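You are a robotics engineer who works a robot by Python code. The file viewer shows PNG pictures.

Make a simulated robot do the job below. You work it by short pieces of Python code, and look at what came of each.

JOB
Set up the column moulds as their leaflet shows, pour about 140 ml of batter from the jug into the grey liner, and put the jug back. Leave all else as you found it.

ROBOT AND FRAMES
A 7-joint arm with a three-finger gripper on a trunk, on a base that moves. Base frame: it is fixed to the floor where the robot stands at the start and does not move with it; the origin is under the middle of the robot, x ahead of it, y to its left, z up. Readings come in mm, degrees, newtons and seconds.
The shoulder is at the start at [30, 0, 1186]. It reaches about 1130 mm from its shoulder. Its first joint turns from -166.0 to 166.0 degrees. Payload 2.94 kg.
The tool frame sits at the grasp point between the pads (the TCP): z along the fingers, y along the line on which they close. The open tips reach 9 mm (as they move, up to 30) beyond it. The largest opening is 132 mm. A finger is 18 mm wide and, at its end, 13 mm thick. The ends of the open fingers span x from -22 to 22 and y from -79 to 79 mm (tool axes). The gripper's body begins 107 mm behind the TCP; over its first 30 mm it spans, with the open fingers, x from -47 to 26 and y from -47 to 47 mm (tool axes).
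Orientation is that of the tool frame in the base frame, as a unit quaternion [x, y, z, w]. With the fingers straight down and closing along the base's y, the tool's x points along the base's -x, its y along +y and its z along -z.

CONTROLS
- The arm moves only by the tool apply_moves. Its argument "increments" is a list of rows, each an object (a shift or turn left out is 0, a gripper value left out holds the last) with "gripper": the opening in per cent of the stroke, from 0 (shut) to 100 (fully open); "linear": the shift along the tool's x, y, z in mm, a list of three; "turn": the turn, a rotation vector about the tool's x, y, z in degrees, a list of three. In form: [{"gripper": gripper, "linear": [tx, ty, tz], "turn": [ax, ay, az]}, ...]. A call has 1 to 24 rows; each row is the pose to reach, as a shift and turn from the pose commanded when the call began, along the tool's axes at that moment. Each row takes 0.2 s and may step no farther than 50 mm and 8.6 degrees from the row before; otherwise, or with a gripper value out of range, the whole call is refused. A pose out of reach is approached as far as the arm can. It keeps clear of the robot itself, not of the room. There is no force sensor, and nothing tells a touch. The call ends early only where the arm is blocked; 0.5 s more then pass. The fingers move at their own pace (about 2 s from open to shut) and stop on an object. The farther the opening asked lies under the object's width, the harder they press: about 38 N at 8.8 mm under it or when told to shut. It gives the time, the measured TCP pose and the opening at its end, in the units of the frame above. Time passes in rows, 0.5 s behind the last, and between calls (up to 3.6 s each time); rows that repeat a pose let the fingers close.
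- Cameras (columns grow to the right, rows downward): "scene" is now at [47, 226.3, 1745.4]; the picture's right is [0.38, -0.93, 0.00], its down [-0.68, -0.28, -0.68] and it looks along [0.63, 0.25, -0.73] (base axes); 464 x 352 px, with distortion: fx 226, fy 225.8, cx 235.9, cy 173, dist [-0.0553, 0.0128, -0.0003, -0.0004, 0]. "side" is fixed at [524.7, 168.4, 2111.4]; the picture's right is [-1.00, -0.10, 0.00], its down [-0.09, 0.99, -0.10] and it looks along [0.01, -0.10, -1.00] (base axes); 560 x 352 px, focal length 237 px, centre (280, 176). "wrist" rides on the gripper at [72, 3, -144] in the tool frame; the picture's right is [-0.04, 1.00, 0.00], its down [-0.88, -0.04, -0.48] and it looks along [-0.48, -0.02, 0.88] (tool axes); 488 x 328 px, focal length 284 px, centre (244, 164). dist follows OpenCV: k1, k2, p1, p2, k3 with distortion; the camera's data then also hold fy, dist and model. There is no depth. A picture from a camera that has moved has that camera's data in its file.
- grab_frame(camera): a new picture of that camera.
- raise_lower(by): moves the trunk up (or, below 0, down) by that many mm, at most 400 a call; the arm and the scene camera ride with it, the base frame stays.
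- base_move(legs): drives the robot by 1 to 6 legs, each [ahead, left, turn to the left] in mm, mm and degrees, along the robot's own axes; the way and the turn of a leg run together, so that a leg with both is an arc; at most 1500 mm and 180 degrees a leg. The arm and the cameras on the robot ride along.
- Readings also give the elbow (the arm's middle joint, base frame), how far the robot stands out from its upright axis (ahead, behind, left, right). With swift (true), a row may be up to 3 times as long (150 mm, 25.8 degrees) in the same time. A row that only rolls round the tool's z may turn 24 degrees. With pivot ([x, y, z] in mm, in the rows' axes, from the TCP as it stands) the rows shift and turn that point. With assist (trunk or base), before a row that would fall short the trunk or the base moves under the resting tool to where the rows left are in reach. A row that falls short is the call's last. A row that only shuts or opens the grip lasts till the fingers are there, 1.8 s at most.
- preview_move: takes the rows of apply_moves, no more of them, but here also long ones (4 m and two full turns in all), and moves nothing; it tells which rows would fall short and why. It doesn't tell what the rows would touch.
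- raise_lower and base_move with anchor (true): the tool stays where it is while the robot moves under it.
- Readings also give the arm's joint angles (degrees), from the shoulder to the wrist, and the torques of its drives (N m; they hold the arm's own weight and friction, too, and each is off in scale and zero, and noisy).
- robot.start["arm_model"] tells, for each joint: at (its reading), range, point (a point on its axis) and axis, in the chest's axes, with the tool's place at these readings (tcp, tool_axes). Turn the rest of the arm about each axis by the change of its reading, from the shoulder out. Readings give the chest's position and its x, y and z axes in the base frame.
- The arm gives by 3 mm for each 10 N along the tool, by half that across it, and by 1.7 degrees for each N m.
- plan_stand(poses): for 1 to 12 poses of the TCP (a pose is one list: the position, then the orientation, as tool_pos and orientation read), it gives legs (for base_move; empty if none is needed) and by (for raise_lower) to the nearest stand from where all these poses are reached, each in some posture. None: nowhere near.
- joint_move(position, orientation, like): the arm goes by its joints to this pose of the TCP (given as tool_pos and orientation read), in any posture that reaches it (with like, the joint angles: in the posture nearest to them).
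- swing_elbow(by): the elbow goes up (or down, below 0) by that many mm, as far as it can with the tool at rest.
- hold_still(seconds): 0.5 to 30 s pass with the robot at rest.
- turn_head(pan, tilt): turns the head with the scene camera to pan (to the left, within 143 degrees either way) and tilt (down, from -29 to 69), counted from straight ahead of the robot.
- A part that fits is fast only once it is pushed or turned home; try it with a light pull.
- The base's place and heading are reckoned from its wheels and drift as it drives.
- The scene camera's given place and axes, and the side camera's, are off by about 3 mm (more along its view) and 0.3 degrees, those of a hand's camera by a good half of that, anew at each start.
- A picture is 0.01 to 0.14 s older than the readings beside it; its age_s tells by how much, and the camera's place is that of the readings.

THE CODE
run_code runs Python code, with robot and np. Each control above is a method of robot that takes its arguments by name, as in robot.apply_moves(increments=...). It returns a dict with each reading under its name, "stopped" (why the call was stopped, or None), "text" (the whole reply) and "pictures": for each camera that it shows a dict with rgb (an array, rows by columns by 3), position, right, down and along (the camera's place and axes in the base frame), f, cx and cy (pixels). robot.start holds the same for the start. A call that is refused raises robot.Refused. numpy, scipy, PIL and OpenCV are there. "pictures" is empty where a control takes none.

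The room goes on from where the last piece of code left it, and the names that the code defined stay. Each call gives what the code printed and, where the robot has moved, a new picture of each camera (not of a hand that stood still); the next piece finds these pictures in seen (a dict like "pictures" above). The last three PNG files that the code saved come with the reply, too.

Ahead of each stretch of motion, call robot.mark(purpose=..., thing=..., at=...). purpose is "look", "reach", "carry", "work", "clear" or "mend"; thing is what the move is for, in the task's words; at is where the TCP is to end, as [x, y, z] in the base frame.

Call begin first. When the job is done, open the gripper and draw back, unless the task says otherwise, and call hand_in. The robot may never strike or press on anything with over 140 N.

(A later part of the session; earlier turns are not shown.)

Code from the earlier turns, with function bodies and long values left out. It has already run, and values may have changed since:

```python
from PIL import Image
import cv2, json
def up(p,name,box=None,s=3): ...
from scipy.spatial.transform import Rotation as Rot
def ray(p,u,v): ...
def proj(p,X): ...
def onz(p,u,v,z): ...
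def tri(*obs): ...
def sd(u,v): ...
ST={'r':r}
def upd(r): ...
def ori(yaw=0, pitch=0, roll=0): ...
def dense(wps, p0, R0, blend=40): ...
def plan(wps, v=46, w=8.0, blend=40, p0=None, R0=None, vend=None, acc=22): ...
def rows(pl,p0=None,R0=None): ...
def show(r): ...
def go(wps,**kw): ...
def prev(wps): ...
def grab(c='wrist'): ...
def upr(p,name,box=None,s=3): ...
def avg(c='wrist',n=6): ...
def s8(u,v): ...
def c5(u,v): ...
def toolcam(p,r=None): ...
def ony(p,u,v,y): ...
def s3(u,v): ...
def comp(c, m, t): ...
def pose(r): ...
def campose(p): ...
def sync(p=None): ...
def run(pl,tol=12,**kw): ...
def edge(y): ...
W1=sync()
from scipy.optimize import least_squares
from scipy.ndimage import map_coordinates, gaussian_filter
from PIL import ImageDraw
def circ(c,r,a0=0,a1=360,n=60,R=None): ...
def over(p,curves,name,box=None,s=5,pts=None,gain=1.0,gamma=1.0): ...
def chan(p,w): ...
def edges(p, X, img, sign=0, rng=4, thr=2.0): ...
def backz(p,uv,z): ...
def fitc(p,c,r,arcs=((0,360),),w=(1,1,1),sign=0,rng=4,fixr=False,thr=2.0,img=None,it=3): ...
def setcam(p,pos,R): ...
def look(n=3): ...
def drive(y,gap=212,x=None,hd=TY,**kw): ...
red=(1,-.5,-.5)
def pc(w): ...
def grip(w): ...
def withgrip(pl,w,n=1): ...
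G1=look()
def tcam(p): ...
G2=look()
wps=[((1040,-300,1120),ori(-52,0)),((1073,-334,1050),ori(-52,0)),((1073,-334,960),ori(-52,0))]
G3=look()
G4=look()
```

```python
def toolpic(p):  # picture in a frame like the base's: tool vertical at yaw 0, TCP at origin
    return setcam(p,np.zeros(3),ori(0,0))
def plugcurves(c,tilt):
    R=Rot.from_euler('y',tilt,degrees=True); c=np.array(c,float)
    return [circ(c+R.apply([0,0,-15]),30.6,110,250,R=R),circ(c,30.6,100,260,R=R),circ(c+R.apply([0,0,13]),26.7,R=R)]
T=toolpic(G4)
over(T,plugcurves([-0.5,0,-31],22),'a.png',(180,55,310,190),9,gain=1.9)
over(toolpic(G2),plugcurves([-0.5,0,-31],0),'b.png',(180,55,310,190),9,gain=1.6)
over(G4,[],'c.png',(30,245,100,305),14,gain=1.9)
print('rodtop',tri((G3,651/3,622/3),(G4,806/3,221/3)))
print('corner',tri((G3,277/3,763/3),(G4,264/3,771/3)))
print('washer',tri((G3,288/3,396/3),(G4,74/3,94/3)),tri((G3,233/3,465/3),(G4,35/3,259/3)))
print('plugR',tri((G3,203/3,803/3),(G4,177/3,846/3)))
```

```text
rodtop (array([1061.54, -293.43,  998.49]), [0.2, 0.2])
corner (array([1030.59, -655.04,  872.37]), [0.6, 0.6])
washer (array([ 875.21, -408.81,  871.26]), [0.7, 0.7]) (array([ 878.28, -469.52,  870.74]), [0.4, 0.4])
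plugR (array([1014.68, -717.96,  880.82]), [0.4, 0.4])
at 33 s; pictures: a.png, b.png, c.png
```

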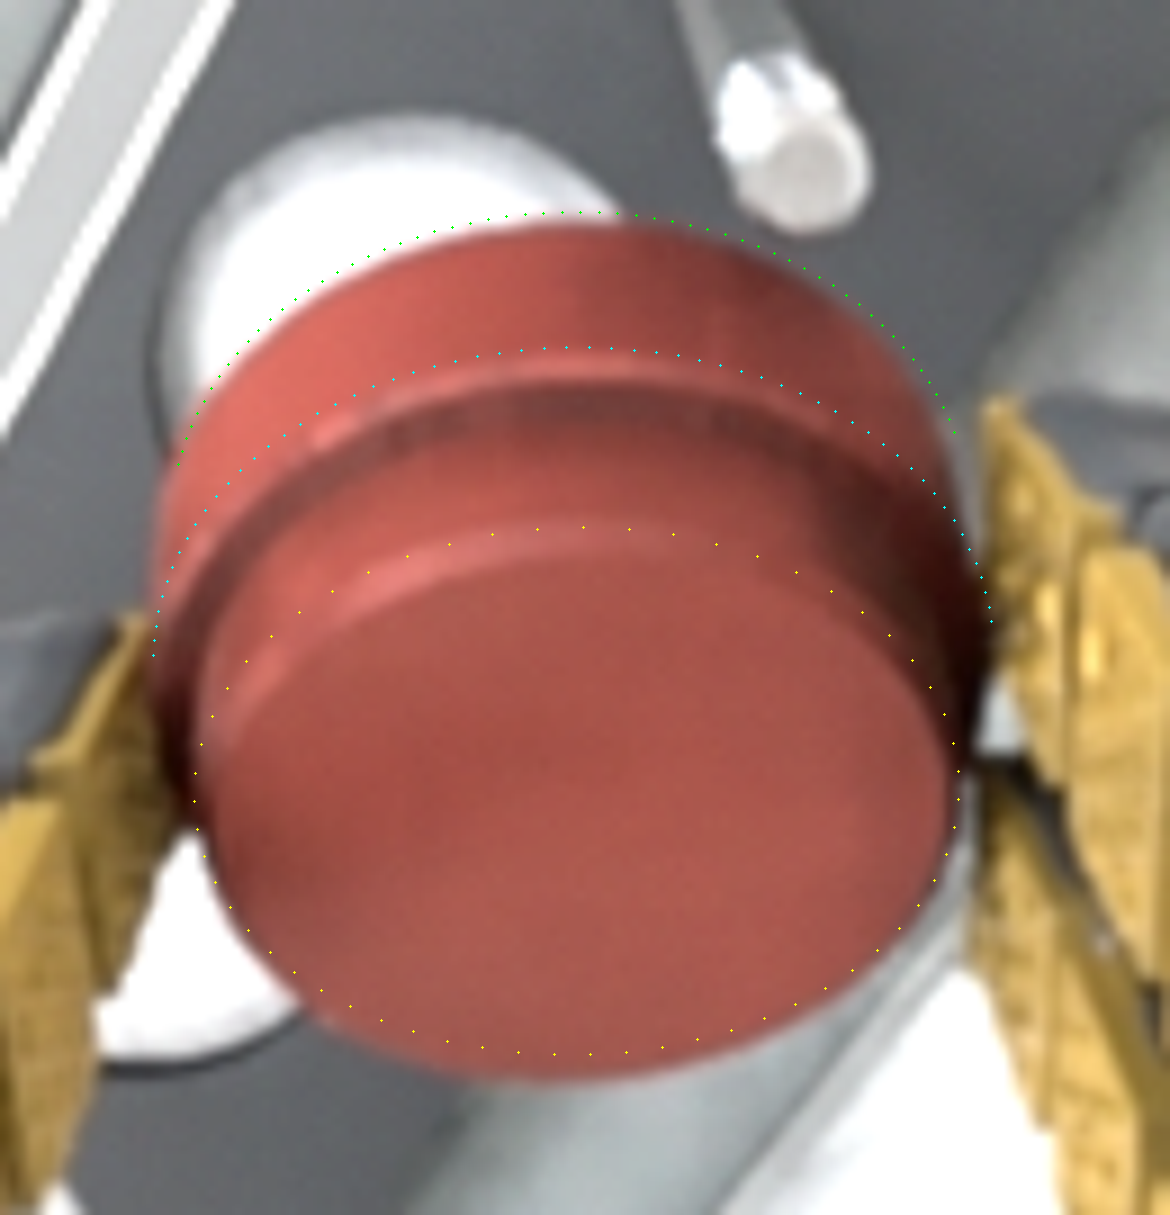

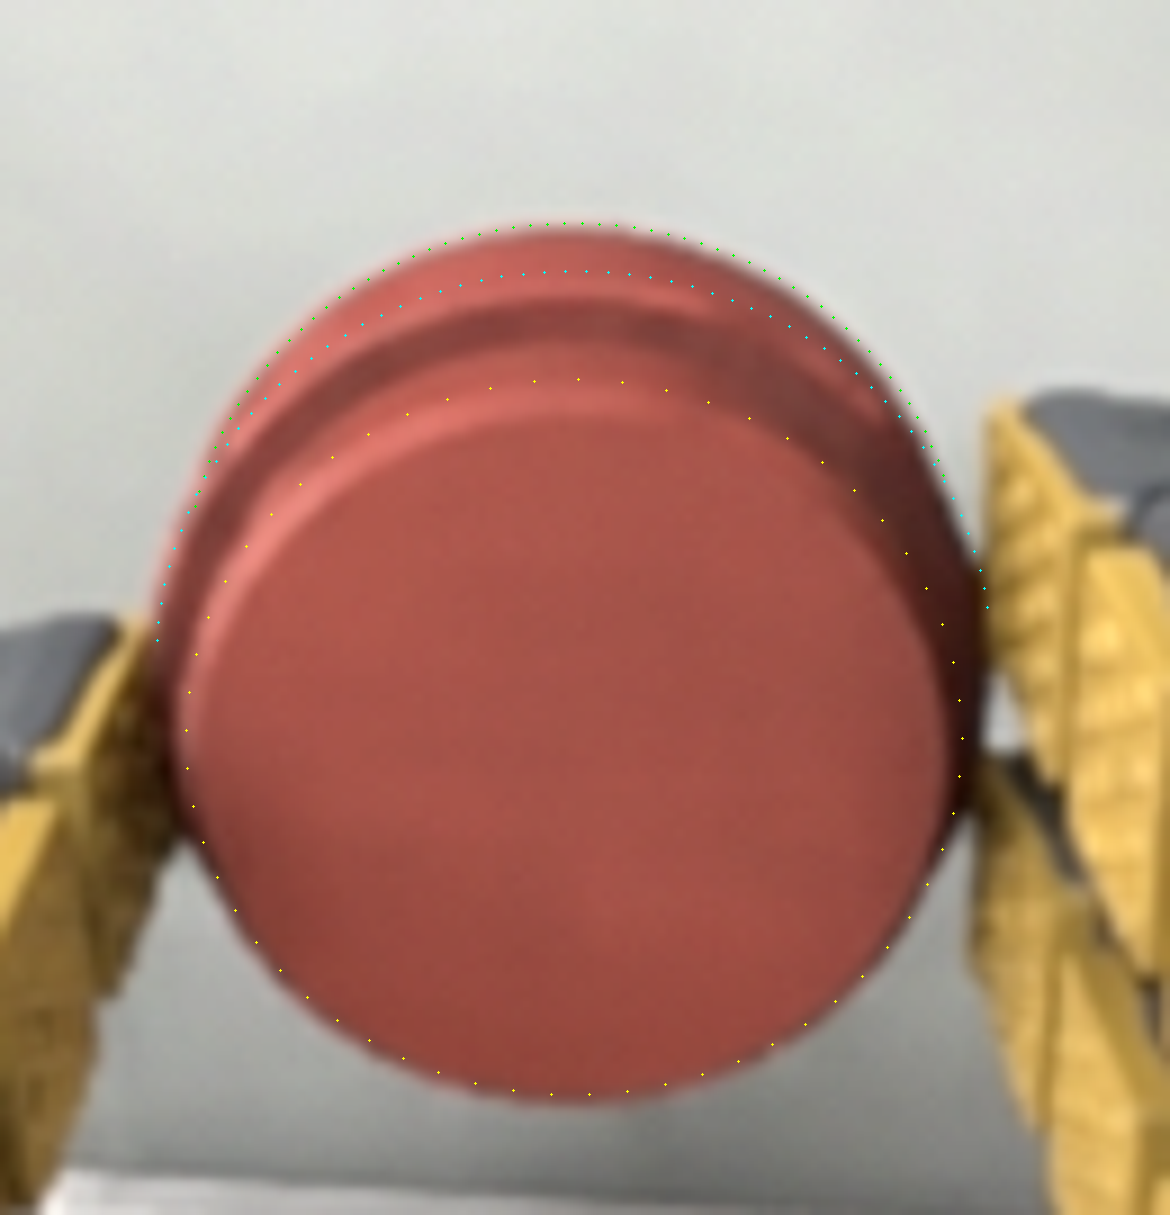

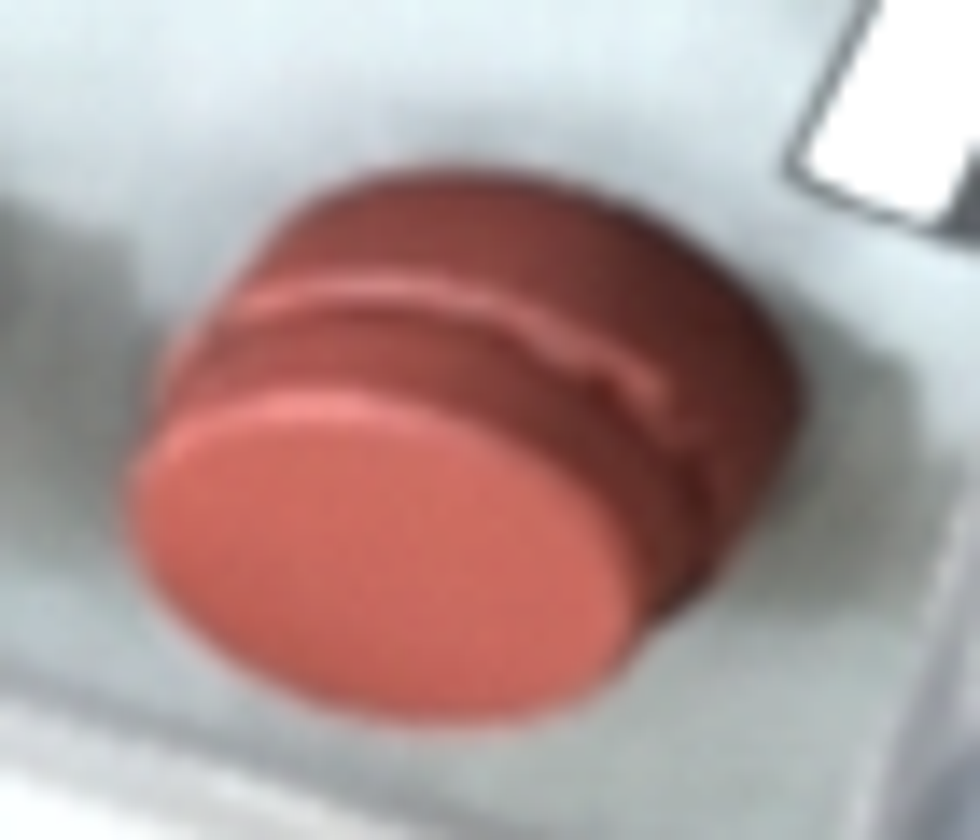

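```python
g=(1/3,1/3,1/3)
for z in (856,860,864,868,872):
    a=fitc(G3,onz(G3,202,181.5,z),31,arcs=((20,170),),w=g,sign=-1,rng=3)
    af=fitc(G3,onz(G3,202,181.5,z),31,arcs=((-90,10),),w=g,sign=-1,rng=3)
    b=fitc(G4,onz(G4,225,97,z),31.5,arcs=((90,200),),w=g,sign=-1,rng=5)
    b2=fitc(G4,onz(G4,225,97,z),31.5,arcs=((90,200),),w=g,sign=-1,rng=5,fixr=True)
    print(z,a[0],round(a[1],2),'|',b[0],round(b[1],2),b2[0])
    if z==864: Ea,Eb,ca,cb,ra,rb=a[2],b[2],a[0],b[0],a[1],b[1]
over(G3,[circ(ca,ra)],'a.png',(160,140,250,230),10,pts=Ea)
over(G4,[circ(cb,rb)],'b.png',(150,0,330,200),6,pts=Eb,gain=1.3)
up(W1,'c.png',(20,50,270,160),6)
```

```text
856 [1068.57 -358.47  856.  ] 30.81 | [1064.98 -355.47  856.  ] 31.29 [1065.13 -355.62  856.  ]
860 [1067.2 -356.3  860. ] 30.57 | [1064.23 -354.03  860.  ] 30.43 [1065.02 -354.91  860.  ]
864 [1065.85 -354.17  864.  ] 30.38 | [1064.14 -353.45  864.  ] 30.53 [1064.86 -354.21  864.  ]
868 [1064.42 -351.87  868.  ] 30.04 | [1063.7  -352.39  868.  ] 30.1 [1064.78 -353.51  868.  ]
872 [1063.07 -349.72  872.  ] 29.84 | [1063.2  -351.29  872.  ] 29.61 [1064.66 -352.78  872.  ]
at 33 s; pictures: a.png, b.png, c.png
```

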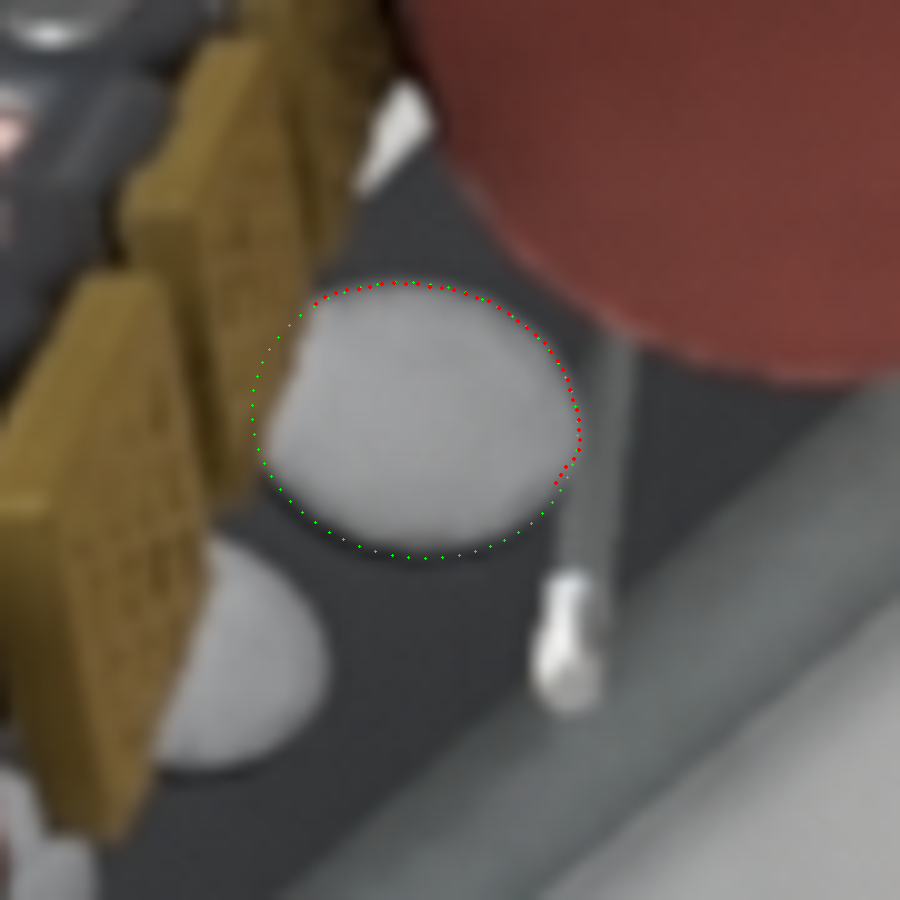

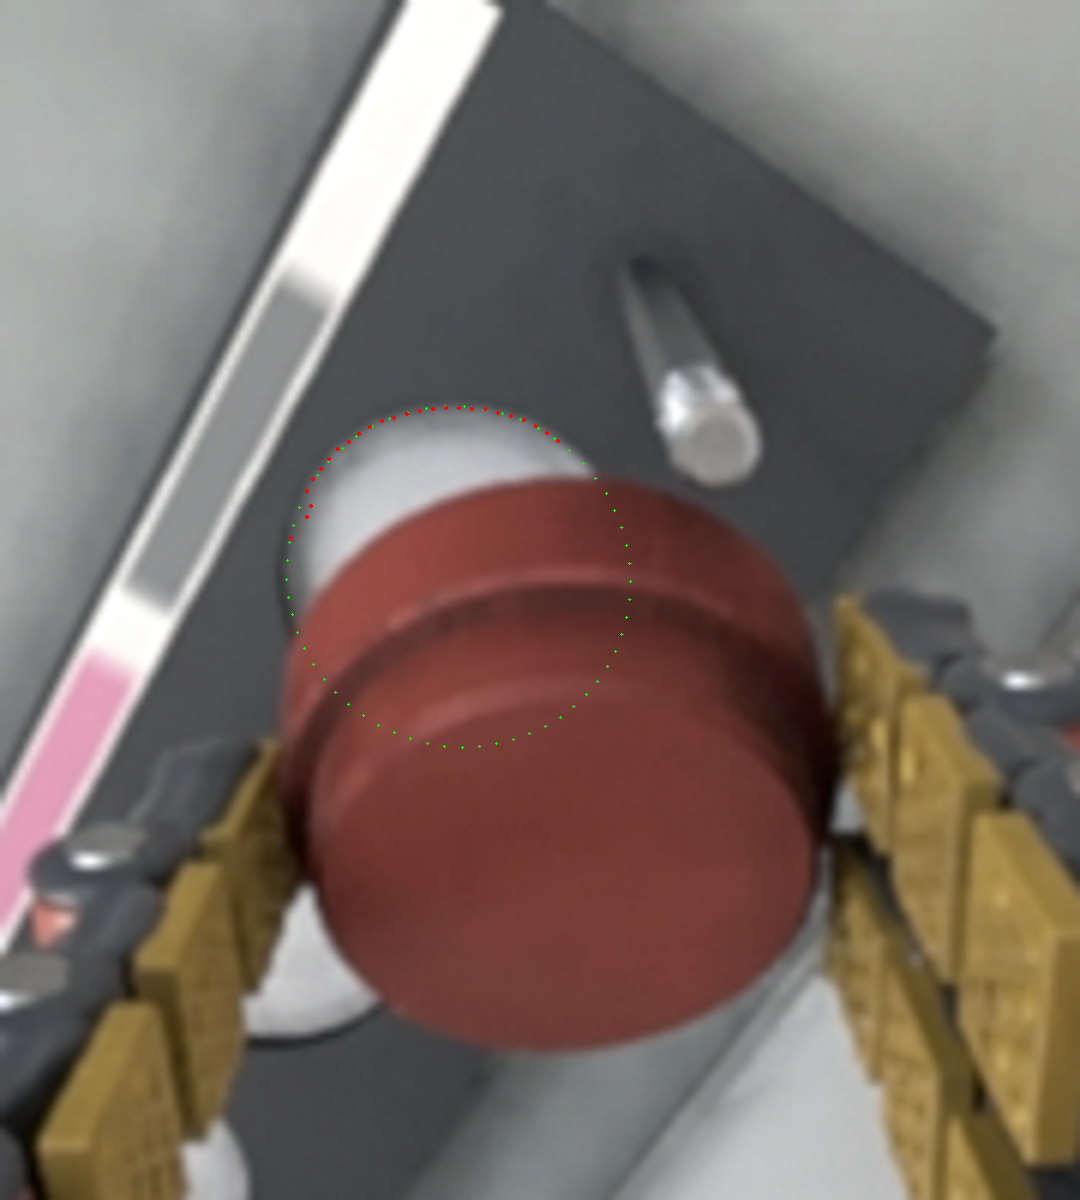

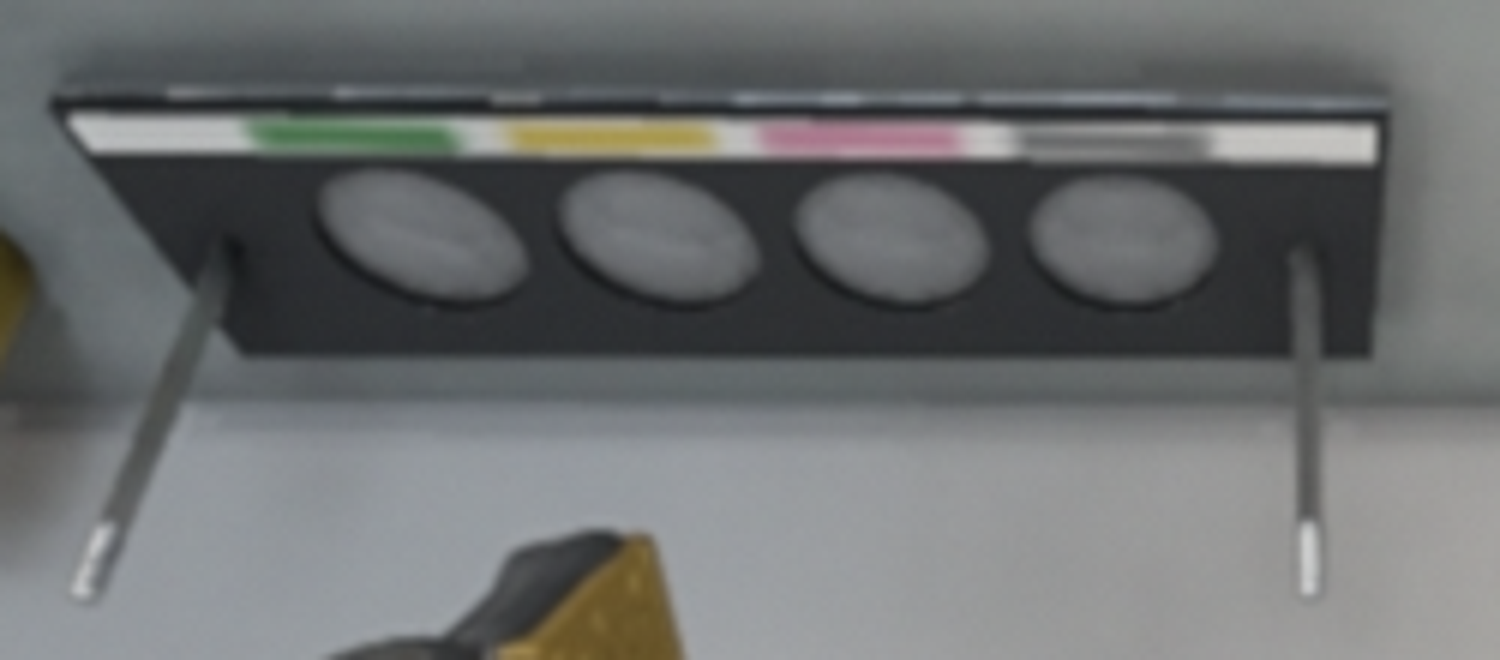

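```python
def at(pt,R,off): return np.array(pt,float)-R.apply(off)
K1=np.array([1064.5,-354,0.]); pv=np.array([0,0,29.5])
Ra=ori(42,19)
wps=[(at(K1+[0,0,995],ori(-25,2),pv),ori(-25,2)),(at(K1+[0,0,985],ori(40,12),pv),ori(40,12)),(at(K1+[0,0,905],Ra,pv),Ra)]
prev(wps)
go(wps)
G5=look(); up(G5,'a.png',(120,0,370,230),6)
```

```text
every row is in reach
t 36.6 pos [1061.3, -357.4, 931.3] q [-0.354, 0.92, 0.06, 0.156] w 58.8 J [10.1, 42.7, 33.5, 62.6, 28.7, 31.0, -71.6] T [-3.25, -37.56, -25.7, -12.63, 0.5, 0.13, 0.07] elbow [685.2, -385.7, 1474.9] base [281.0, -346.1, 4.1] trunk [-360.0, 180.0]  
res cam [ 2.37  1.68  0.34  0.1  -0.11 -0.02] tool [ 3.94  3.03 -1.59  0.16 -0.18  0.09] mean [ 1.28  2.03 -0.95  0.06 -0.07  0.17]
at 37 s; pictures: scene, wrist, side, a.png
```

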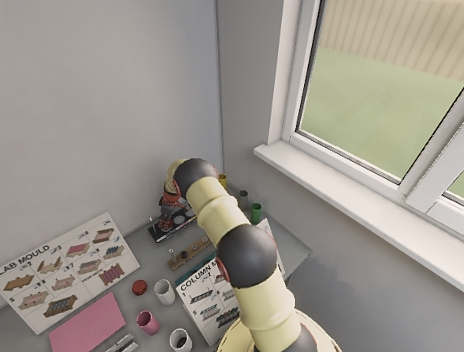

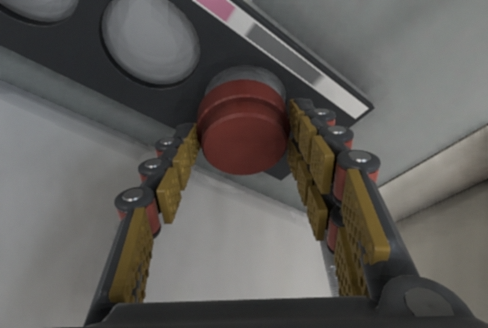

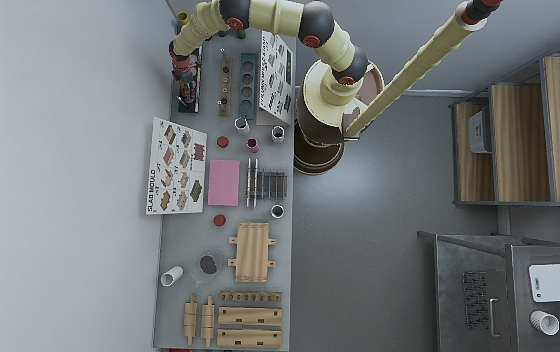

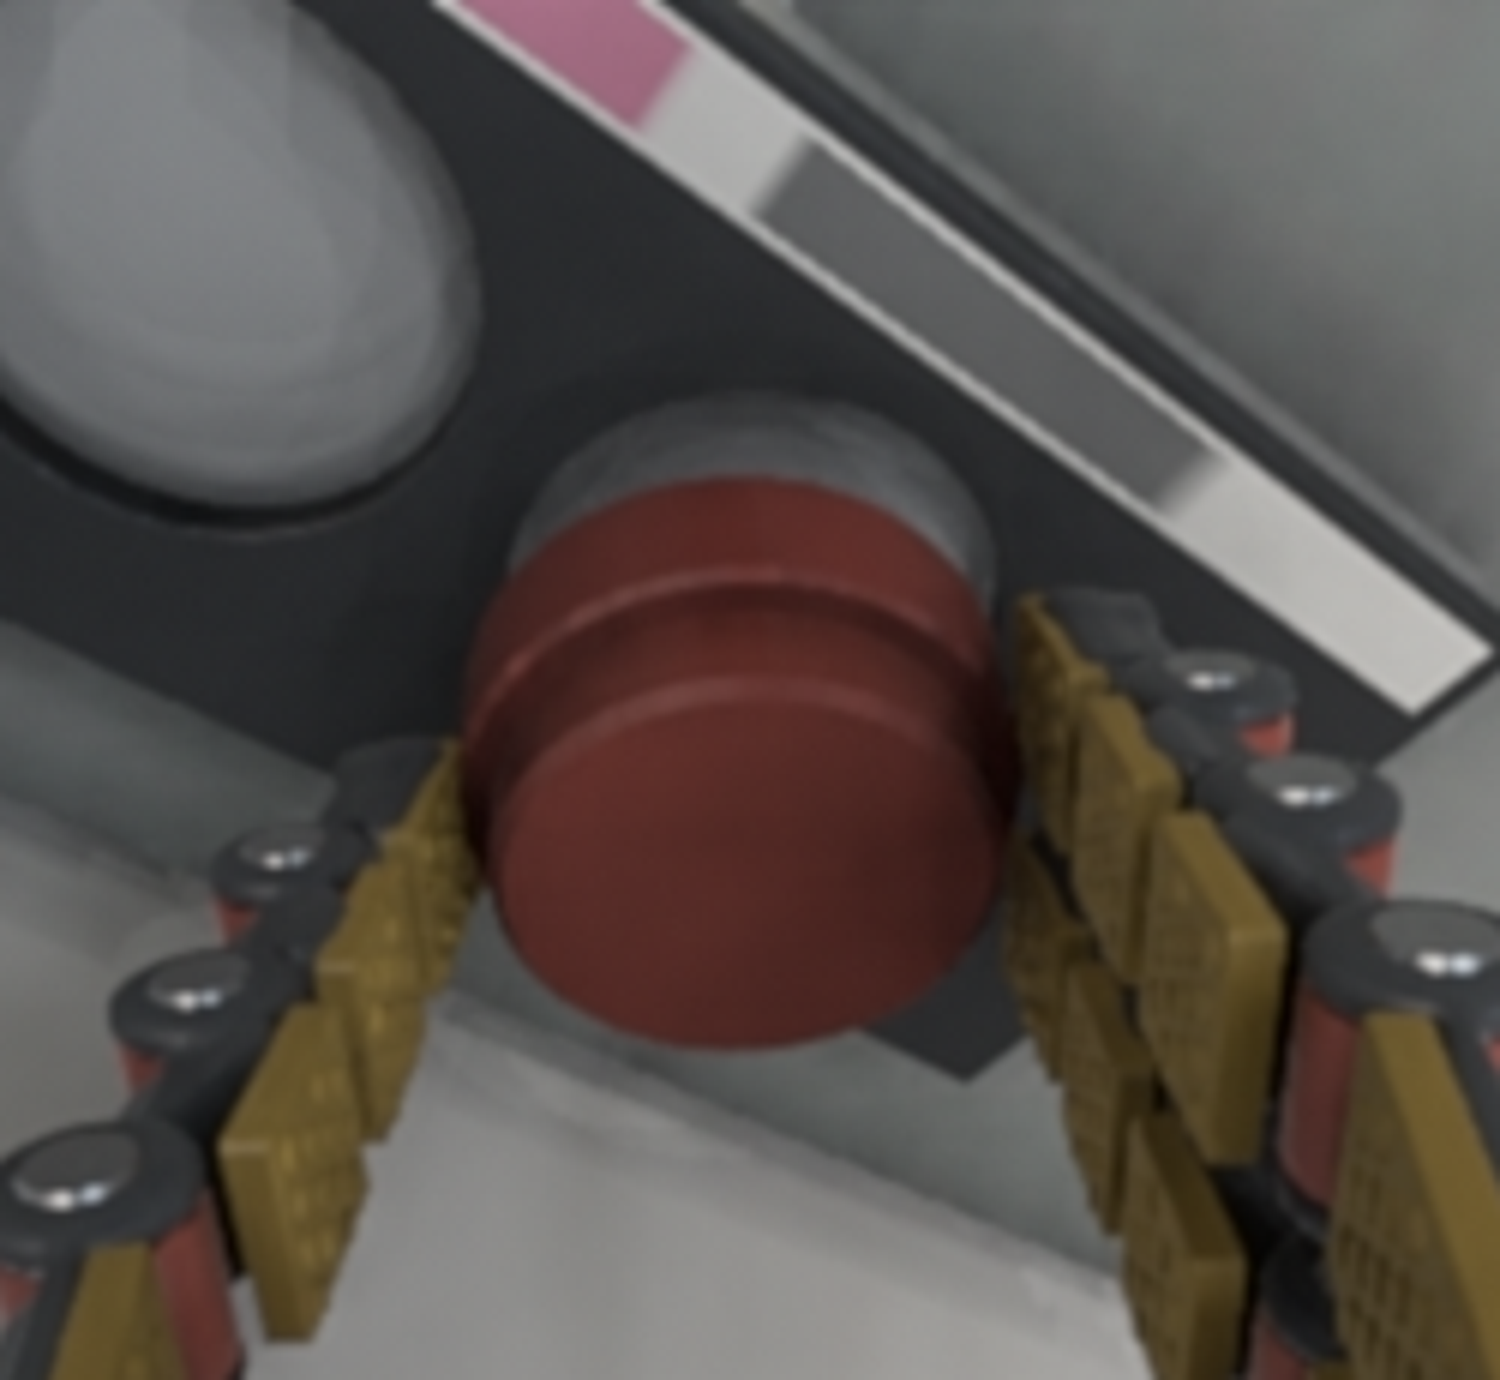

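```python
for z in (860,863,866,869):
    a=fitc(G5,onz(G5,245,105,z),31,arcs=((160,290),),w=g,sign=-1,rng=5,thr=1)
    a2=fitc(G5,a[0],31,arcs=((160,290),),w=g,sign=-1,rng=3,fixr=True,thr=1)
    b=fitc(G5,onz(G5,152,42,z),31,arcs=((160,290),),w=g,sign=-1,rng=6,thr=1)
    print(z,a[0],round(a[1],2),a2[0],'|',b[0],round(b[1],2))
    if z==866: ca,ra,cb,rb,E=a[0],a[1],b[0],b[1],np.vstack([a[2],b[2]])
print('label corner',tri((G4,699/3,3/3),(G5,120+1415/6,714/6)))
print('stand corner',tri((G4,947/3,167/3),(G5,120+967/6,1080/6)))
print('grey patch',tri((G4,616/3,155/3),(G5,120+1160/6,510/6)),tri((G4,528/3,306/3),(G5,120+755/6,215/6)))
for z in (884,887,890,893):
    f=fitc(G5,K1+[0,0,z],30.5,arcs=((150,295),),w=red,sign=-1,rng=6); t=fitc(G5,K1+[0,0,z+29],27,arcs=((-30,115),),w=red,sign=-1,rng=6)
    print(z,f[0],round(f[1],2),t[0],round(t[1],2))
over(G5,[circ(ca,ra),circ(cb,rb),circ(K1+[0,0,888],30.5)],'a.png',(80,0,320,190),6,pts=E,gain=2)
```

```text
860 [1069.84 -347.    860.  ] 32.61 [1068.5  -348.34  860.  ] | [1071.93 -426.72  860.  ] 29.89
863 [1068.25 -348.4   863.  ] 32.09 [1067.33 -349.34  863.  ] | [1070.32 -426.82  863.  ] 29.43
866 [1066.64 -349.81  866.  ] 31.56 [1066.15 -350.29  866.  ] | [1068.68 -426.95  866.  ] 28.95
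869 [1065.03 -351.23  869.  ] 31.03 [1065.01 -351.27  869.  ] | [1067.03 -427.09  869.  ] 28.45
label corner (array([1019.93, -275.9 ,  871.19]), [0.5, 0.5])
stand corner (array([1111.37, -266.91,  869.96]), [0.0, 0.0])
grey patch (array([1021.64, -326.1 ,  872.05]), [0.2, 0.2]) (array([1023.6 , -385.08,  875.49]), [0.7, 0.7])
884 [1068.6  -351.34  884.  ] 31.93 [1068.69 -350.9   913.  ] 27.49
887 [1066.77 -352.91  887.  ] 31.31 [1066.46 -352.79  916.  ] 26.87
890 [1064.96 -354.44  890.  ] 30.73 [1064.24 -354.69  919.  ] 26.26
893 [1063.14 -355.98  893.  ] 30.14 [1062.04 -356.57  922.  ] 25.62
at 37 s; pictures: a.png
```

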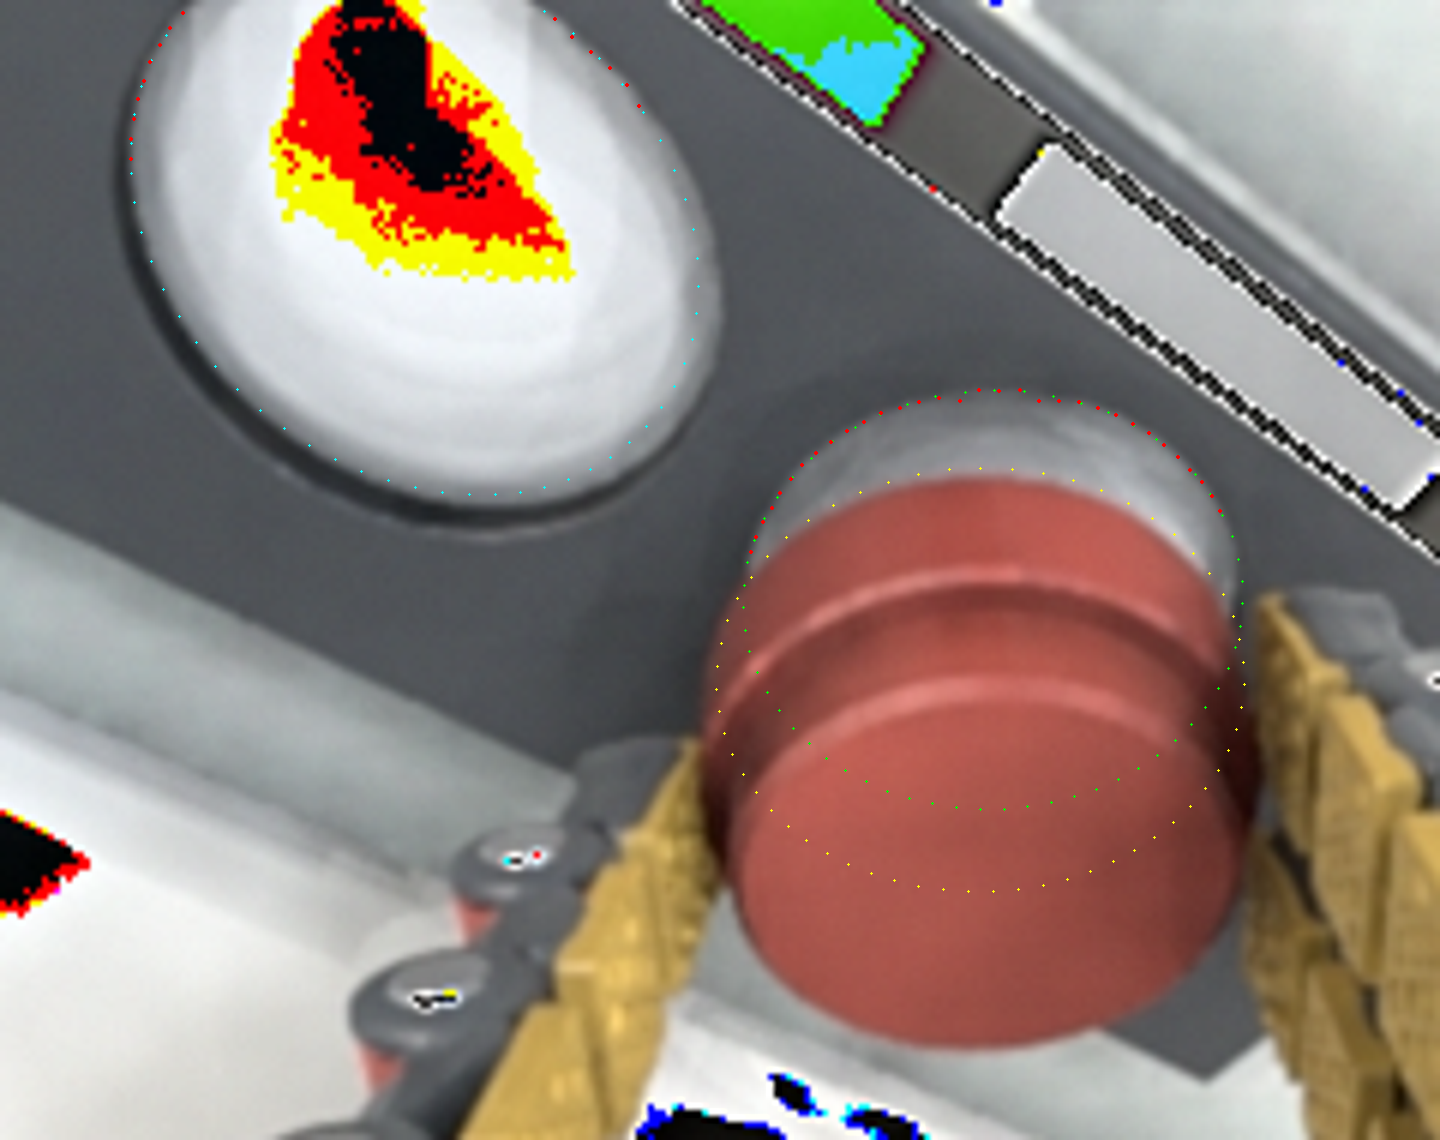

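```python
def over(p,curves,name,box=None,s=5,pts=None,gain=1.0,gamma=1.0):
    box=box or (0,0,p['rgb'].shape[1],p['rgb'].shape[0])
    a=np.clip(255*(np.clip(p['rgb'].astype(float)*gain/255,0,1))**gamma,0,255).astype(np.uint8)
    im=Image.fromarray(a).crop(box); im=im.resize((int(im.width*s),int(im.height*s)),Image.BICUBIC); d=ImageDraw.Draw(im)
    cols=['lime','cyan','yellow','magenta','orange','white']
    for i,X in enumerate(curves):
        uv=(proj(p,X)-box[:2])*s
        for u,v in uv: d.ellipse([u-1.2,v-1.2,u+1.2,v+1.2],fill=cols[i%6])
    if pts is not None:
        for u,v in (np.array(pts)-box[:2])*s: d.ellipse([u-1.5,v-1.5,u+1.5,v+1.5],fill='blue')
    im.save(name)
p0=ST['p'].copy(); sh=np.array([-0.5,2.7,0])
run([(p0+sh+[0,0,-dz],Ra,None) for dz in (6,13,18,21.5,24.5)])
G6=look(); over(G6,[circ((1063.9,-352.3,871),31)],'a.png',(140,30,340,200),7,gain=2)
```

```text
t 37.7 pos [1060.3, -352.9, 909.4] q [-0.354, 0.92, 0.061, 0.156] w 58.8 J [9.8, 44.6, 34.1, 61.4, 29.8, 29.7, -72.7] T [-3.17, -35.35, -23.04, -11.9, 0.52, 0.0, 0.02] elbow [691.5, -382.7, 1458.8] base [281.0, -346.1, 4.1] trunk [-360.0, 180.0]  
res cam [ 2.64  1.99  0.56  0.11 -0.18  0.1 ] tool [ 3.44  4.83  1.01  0.27 -0.14  0.11] mean [ 1.57  2.26 -0.67  0.09 -0.08  0.16]
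at 38 s; pictures: scene, wrist, side, a.png
```

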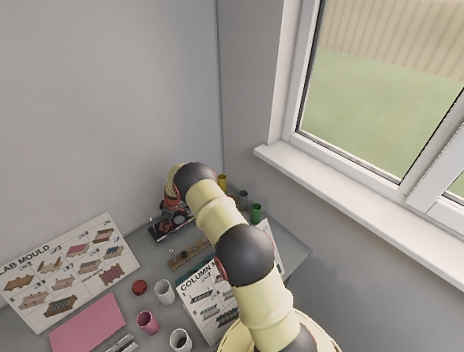

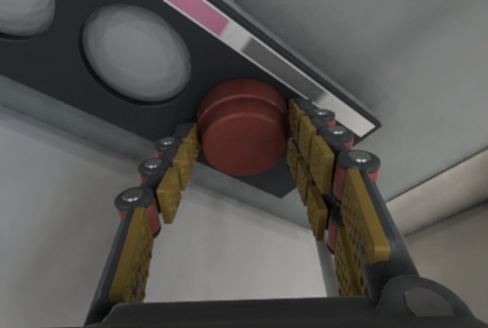

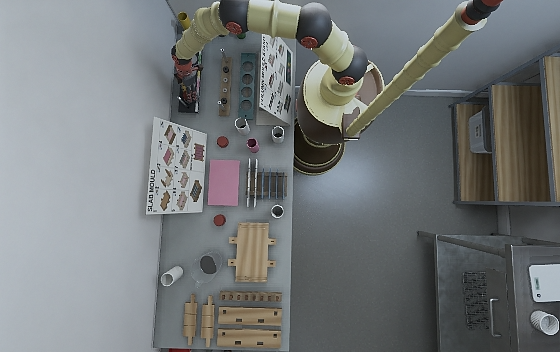

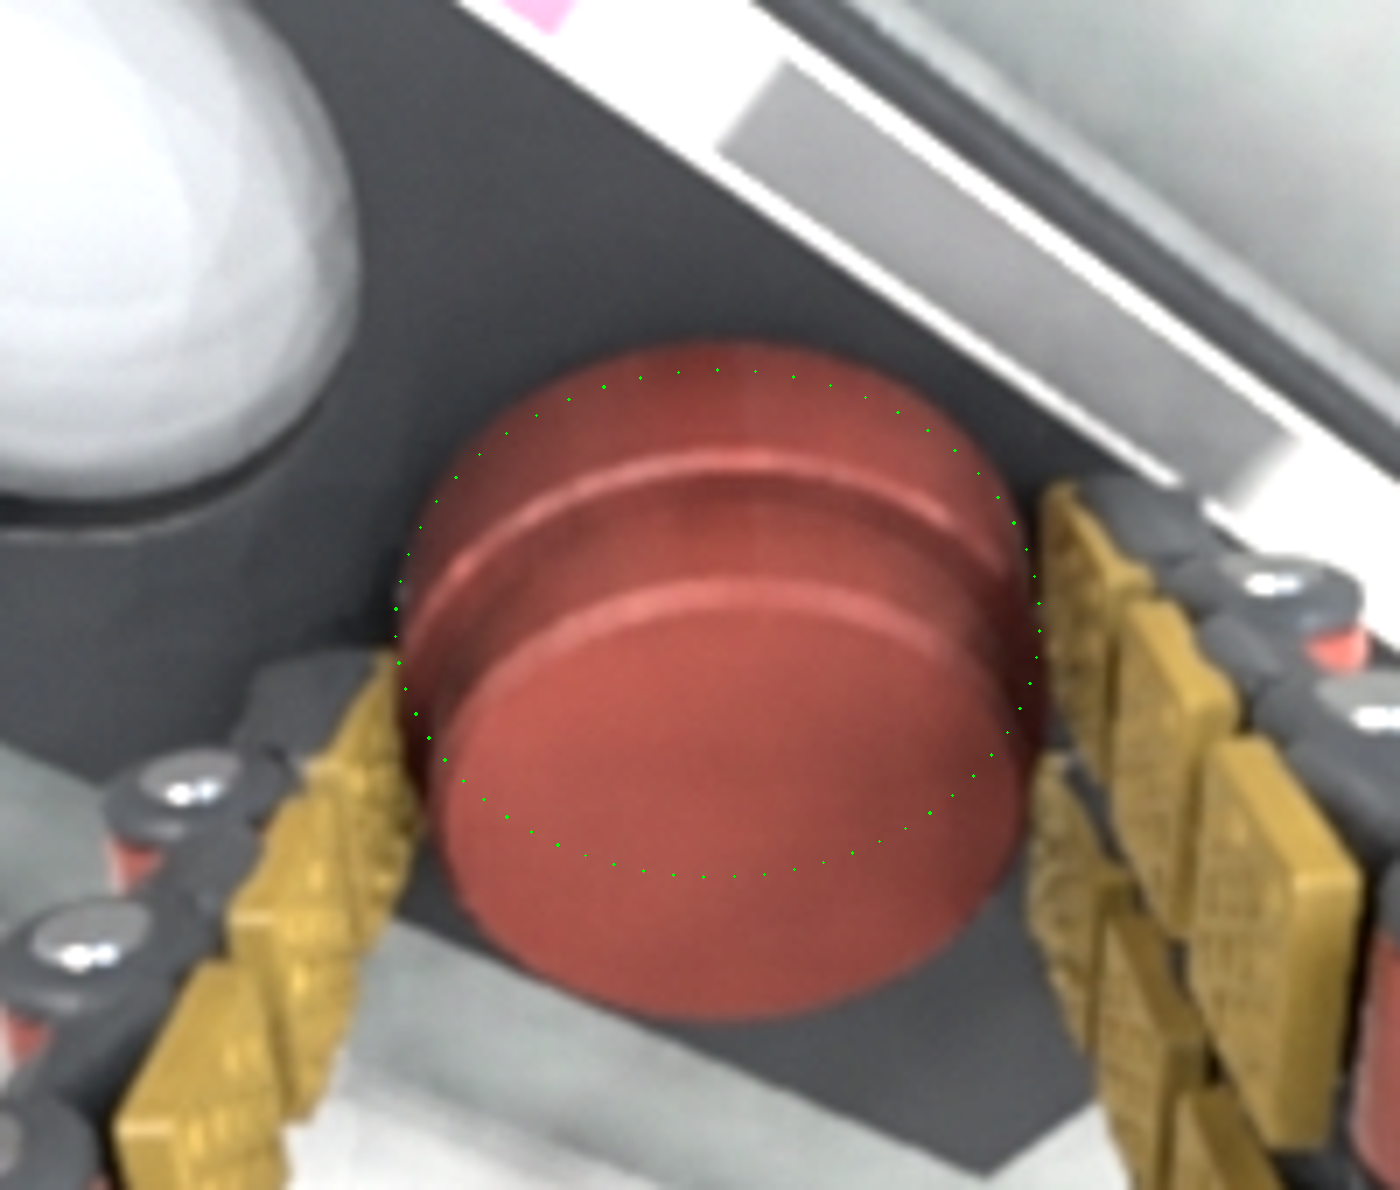

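```python
def samp(p,X,sig=0.8):
    uv=proj(p,X); im=gaussian_filter(p['rgb'].astype(float).mean(2),sig)
    return map_coordinates(im,[uv[:,1]-.5,uv[:,0]-.5],order=1,mode='nearest')
def register(pa,pb,maska,z,sig=1.0):
    vv,uu=np.nonzero(maska); X=np.array([onz(pa,u+.5,v+.5,z) for u,v in zip(uu,vv)])
    d=np.zeros(5); d[3]=1
    for sg in (3,sig):
        A=samp(pa,X,sg); imb=gaussian_filter(pb['rgb'].astype(float).mean(2),sg)
        def f(x):
            uv=proj(pb,X-x[:3]); return map_coordinates(imb,[uv[:,1]-.5,uv[:,0]-.5],order=1,mode='nearest')*x[3]+x[4]-A
        s=least_squares(f,d,loss='soft_l1',f_scale=4,diff_step=None,x_scale=[1,1,1,.02,2]); d=s.x
    return d,np.std(s.fun)
m=np.zeros((328,488),np.uint8)
cv2.fillPoly(m,[np.array([(20,2),(240,2),(378,105),(362,122),(330,104),(290,88),(265,55),(215,58),(195,90),(130,95),(60,40)])],1)
d,e=register(G5,G6,m>0,871); print('true camera shift vs tracked',d,e)
G6c=setcam(G6,G6['tp']+d[:3],G6['tR'])
a=fitc(G5,(1063.9,-352.3,871),31,arcs=((160,290),),w=g,sign=-1,rng=3,thr=1); print(a[:2])
f=fitc(G6c,(1063,-353,871),30.5,arcs=((150,295),),w=red,sign=-1,rng=6); print('foot at rim level',f[:2])
f=fitc(G6c,(1063,-353,869),30.5,arcs=((150,295),),w=red,sign=-1,rng=6); print('foot',f[:2])
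b=fitc(G6c,(1068,-427,871),31,arcs=((150,330),),w=g,sign=-1,rng=5,thr=1); print('socket2',b[:2])
over(G6c,[circ(a[0],a[1]),circ(b[0],b[1]),circ(b[0]-[0,0,5],b[1])],'a.png',(60,0,340,200),5,gain=2.2)
```

```text
true camera shift vs tracked [-0.43  0.03  2.45  0.99  2.66] 7.620786693528906
(array([1063.98, -352.17,  871.  ]), 30.69165470879234)
foot at rim level (array([1061.61, -353.44,  871.  ]), 29.937007324899703)
foot (array([1062.84, -352.38,  869.  ]), 30.37007544755126)
socket2 (array([1069.48, -425.47,  871.  ]), 31.46882351283307)
at 38 s; pictures: a.png
```

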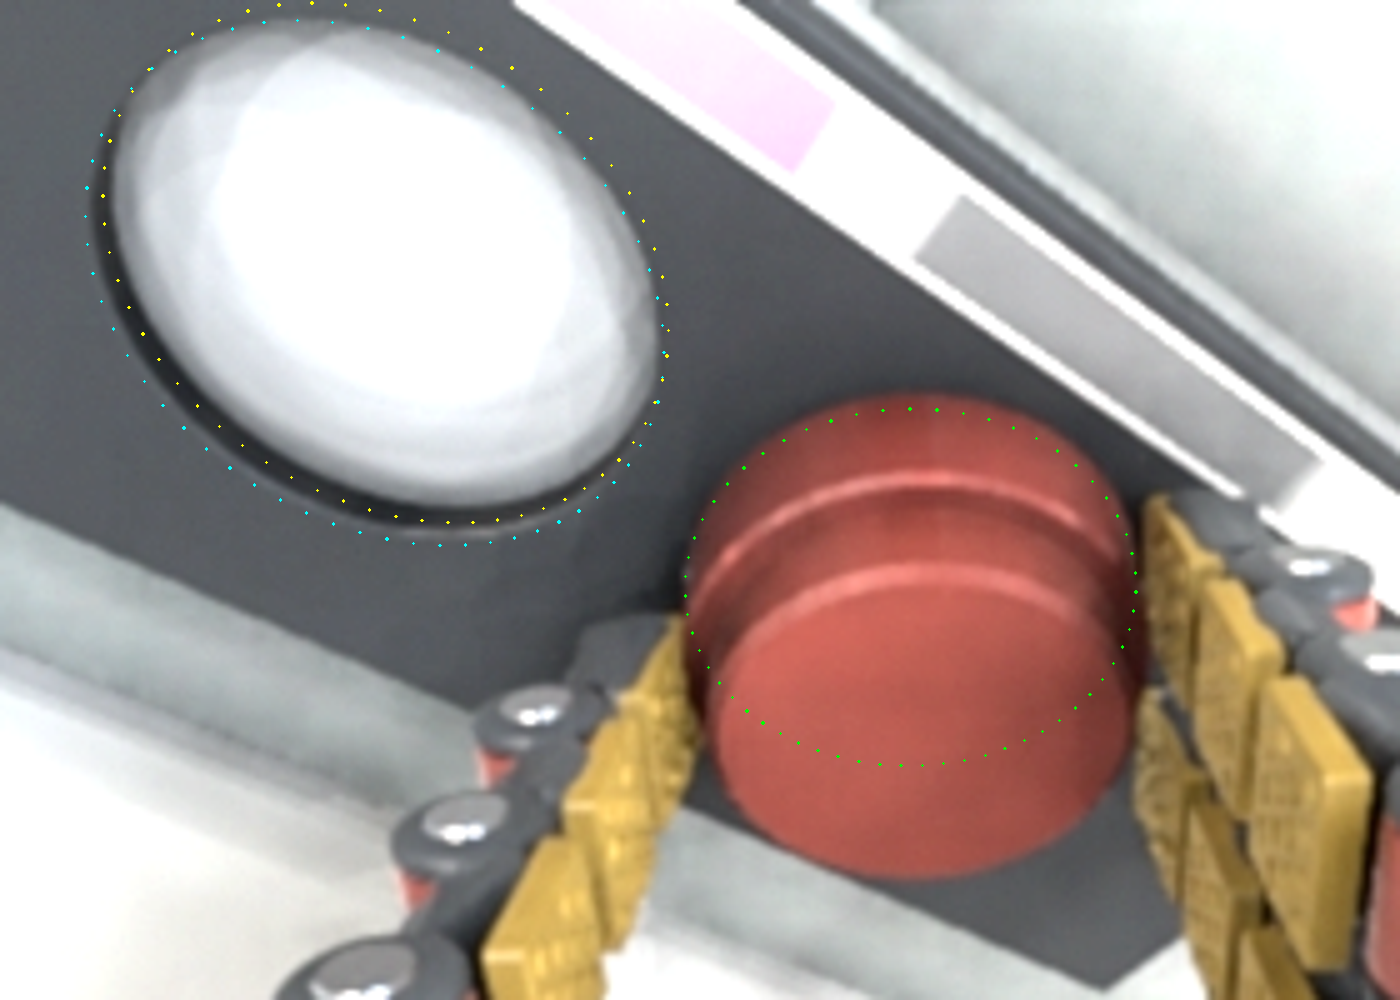

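```python
p1=ST['p'].copy(); sh=np.array([2.3,1.4,0])
run([(p1+sh*0.4+[0,0,2.8],Ra,None),(p1+sh+[0,0,2.5],Ra,None),(p1+sh+[0,0,-1],Ra,None),(p1+sh+[0,0,-4.5],Ra,None)])
G7=look()
d,e=register(G5,G7,m>0,871); print('true camera shift vs tracked',d,e)
G7c=setcam(G7,G7['tp']+d[:3],G7['tR'])
over(G7c,[circ(a[0],a[1])],'a.png',(140,30,340,200),7,gain=2)
```

```text
t 39.6 pos [1062.5, -352.4, 903.2] q [-0.354, 0.92, 0.061, 0.156] w 58.8 J [9.7, 45.5, 34.0, 60.6, 30.0, 29.7, -72.8] T [-2.3, -37.26, -23.74, -11.26, 0.19, -0.14, 0.13] elbow [693.2, -383.5, 1453.3] base [281.0, -346.1, 4.1] trunk [-360.0, 180.0]  
res cam [ 1.92  1.69  0.27  0.25 -0.13  0.05] tool [ 3.34  3.93 -0.69  0.27 -0.14  0.11] mean [ 1.73  2.34 -0.6   0.11 -0.09  0.15]
true camera shift vs tracked [-0.02 -0.29  1.88  1.02  3.69] 7.237918646605605
at 40 s; pictures: scene, wrist, side, a.png
```

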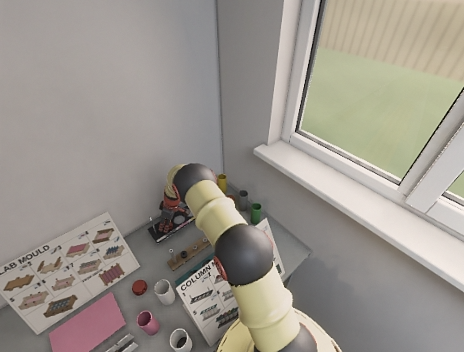

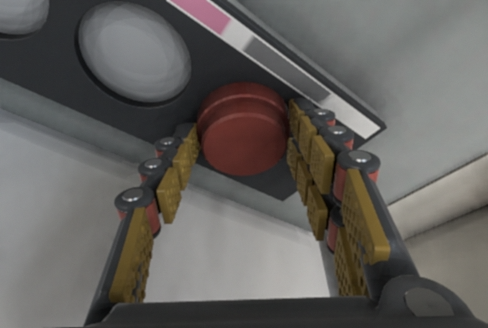

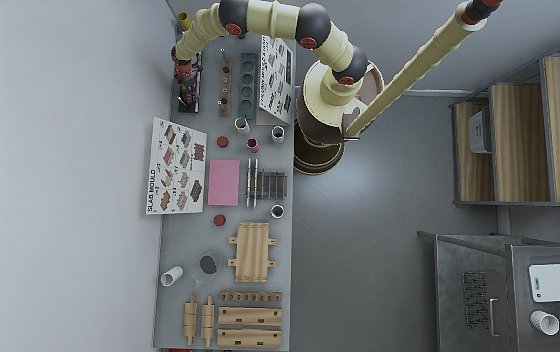

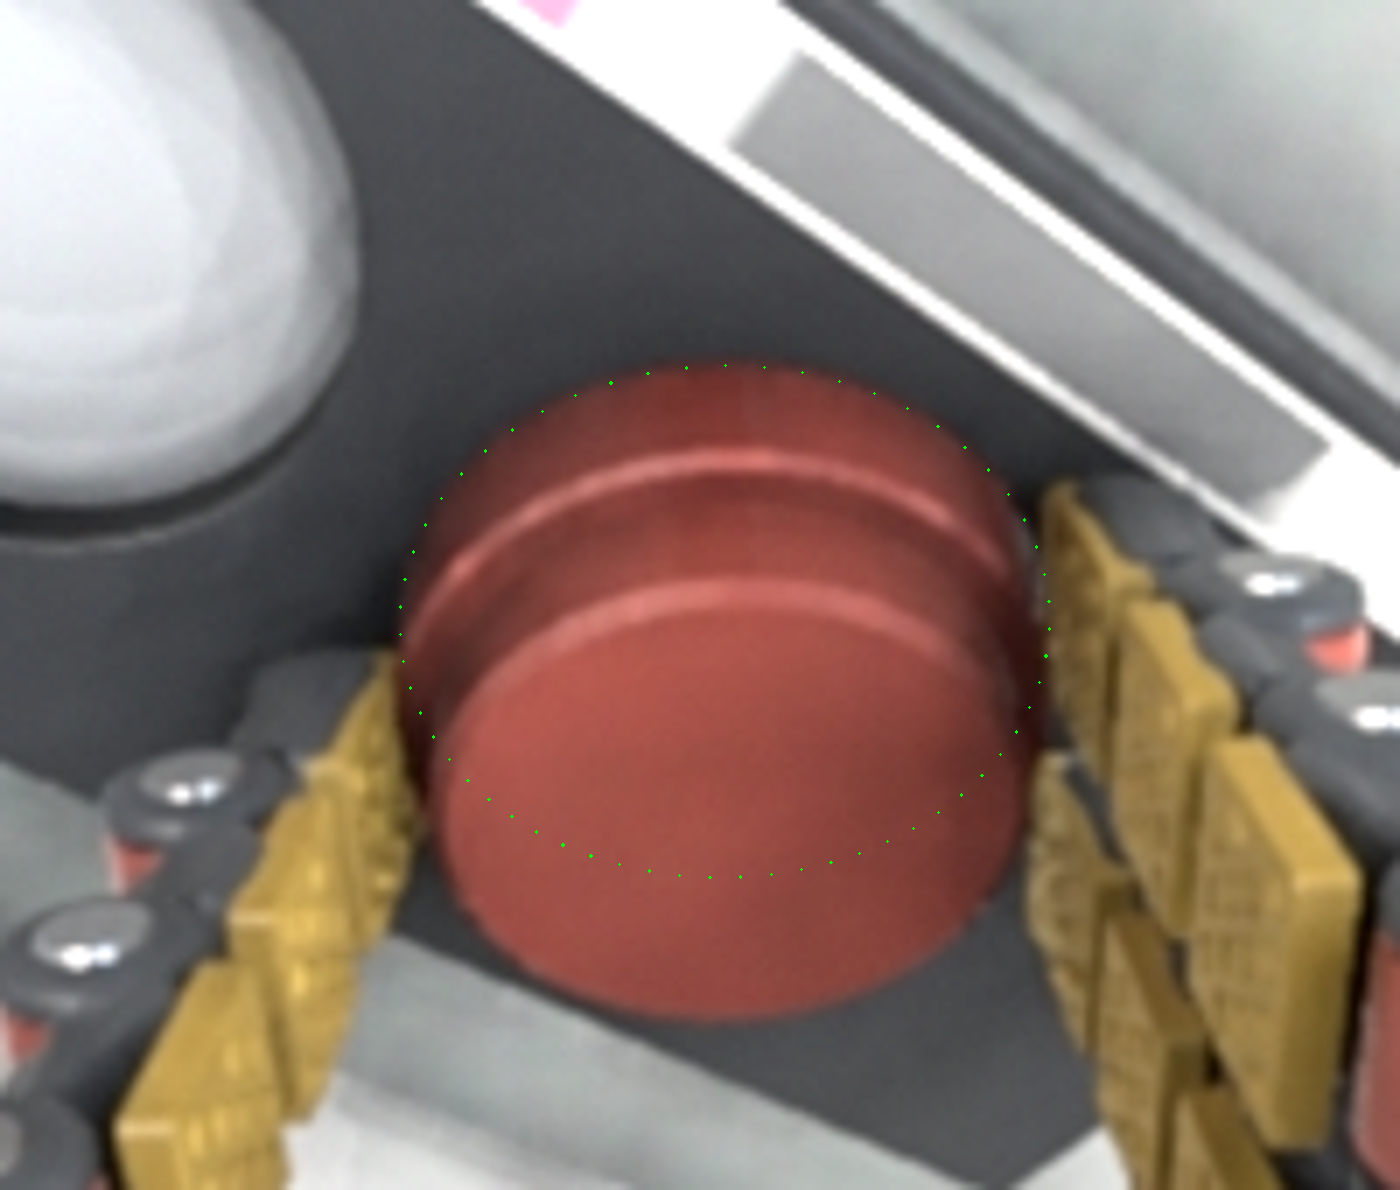

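```python
robot.mark(purpose="clear", thing="red plug in socket 1", at=[1050,-380,1000])
p=ST['p'].copy()
pl=grip(72)+plan([(p+[-6,-6,30],Ra,pc(72)),((1050,-385,1010),ori(30,8),pc(76)),((1065,-470,1055),ori(8,0),pc(76))])
run(pl)
H1=look(); up(H1,'a.png')
```

```text
t 42.9 pos [1066.4, -469.3, 1056.0] q [-0.072, 0.997, 0.002, 0.001] w 75.8 J [13.4, 46.7, 18.5, 55.6, 0.3, 58.8, -17.8] T [-3.21, -39.67, -25.6, -14.03, 0.13, 0.23, 0.13] elbow [688.2, -405.6, 1504.8] base [281.0, -346.1, 4.1] trunk [-360.0, 180.0]  
res cam [ 1.75 -0.08  0.48  0.04  0.02  0.13] tool [ 1.4   0.7   1.    0.24 -0.1   0.26] mean [ 1.71  2.08 -0.43  0.11 -0.09  0.15]
at 43 s; pictures: scene, wrist, side, a.png
```

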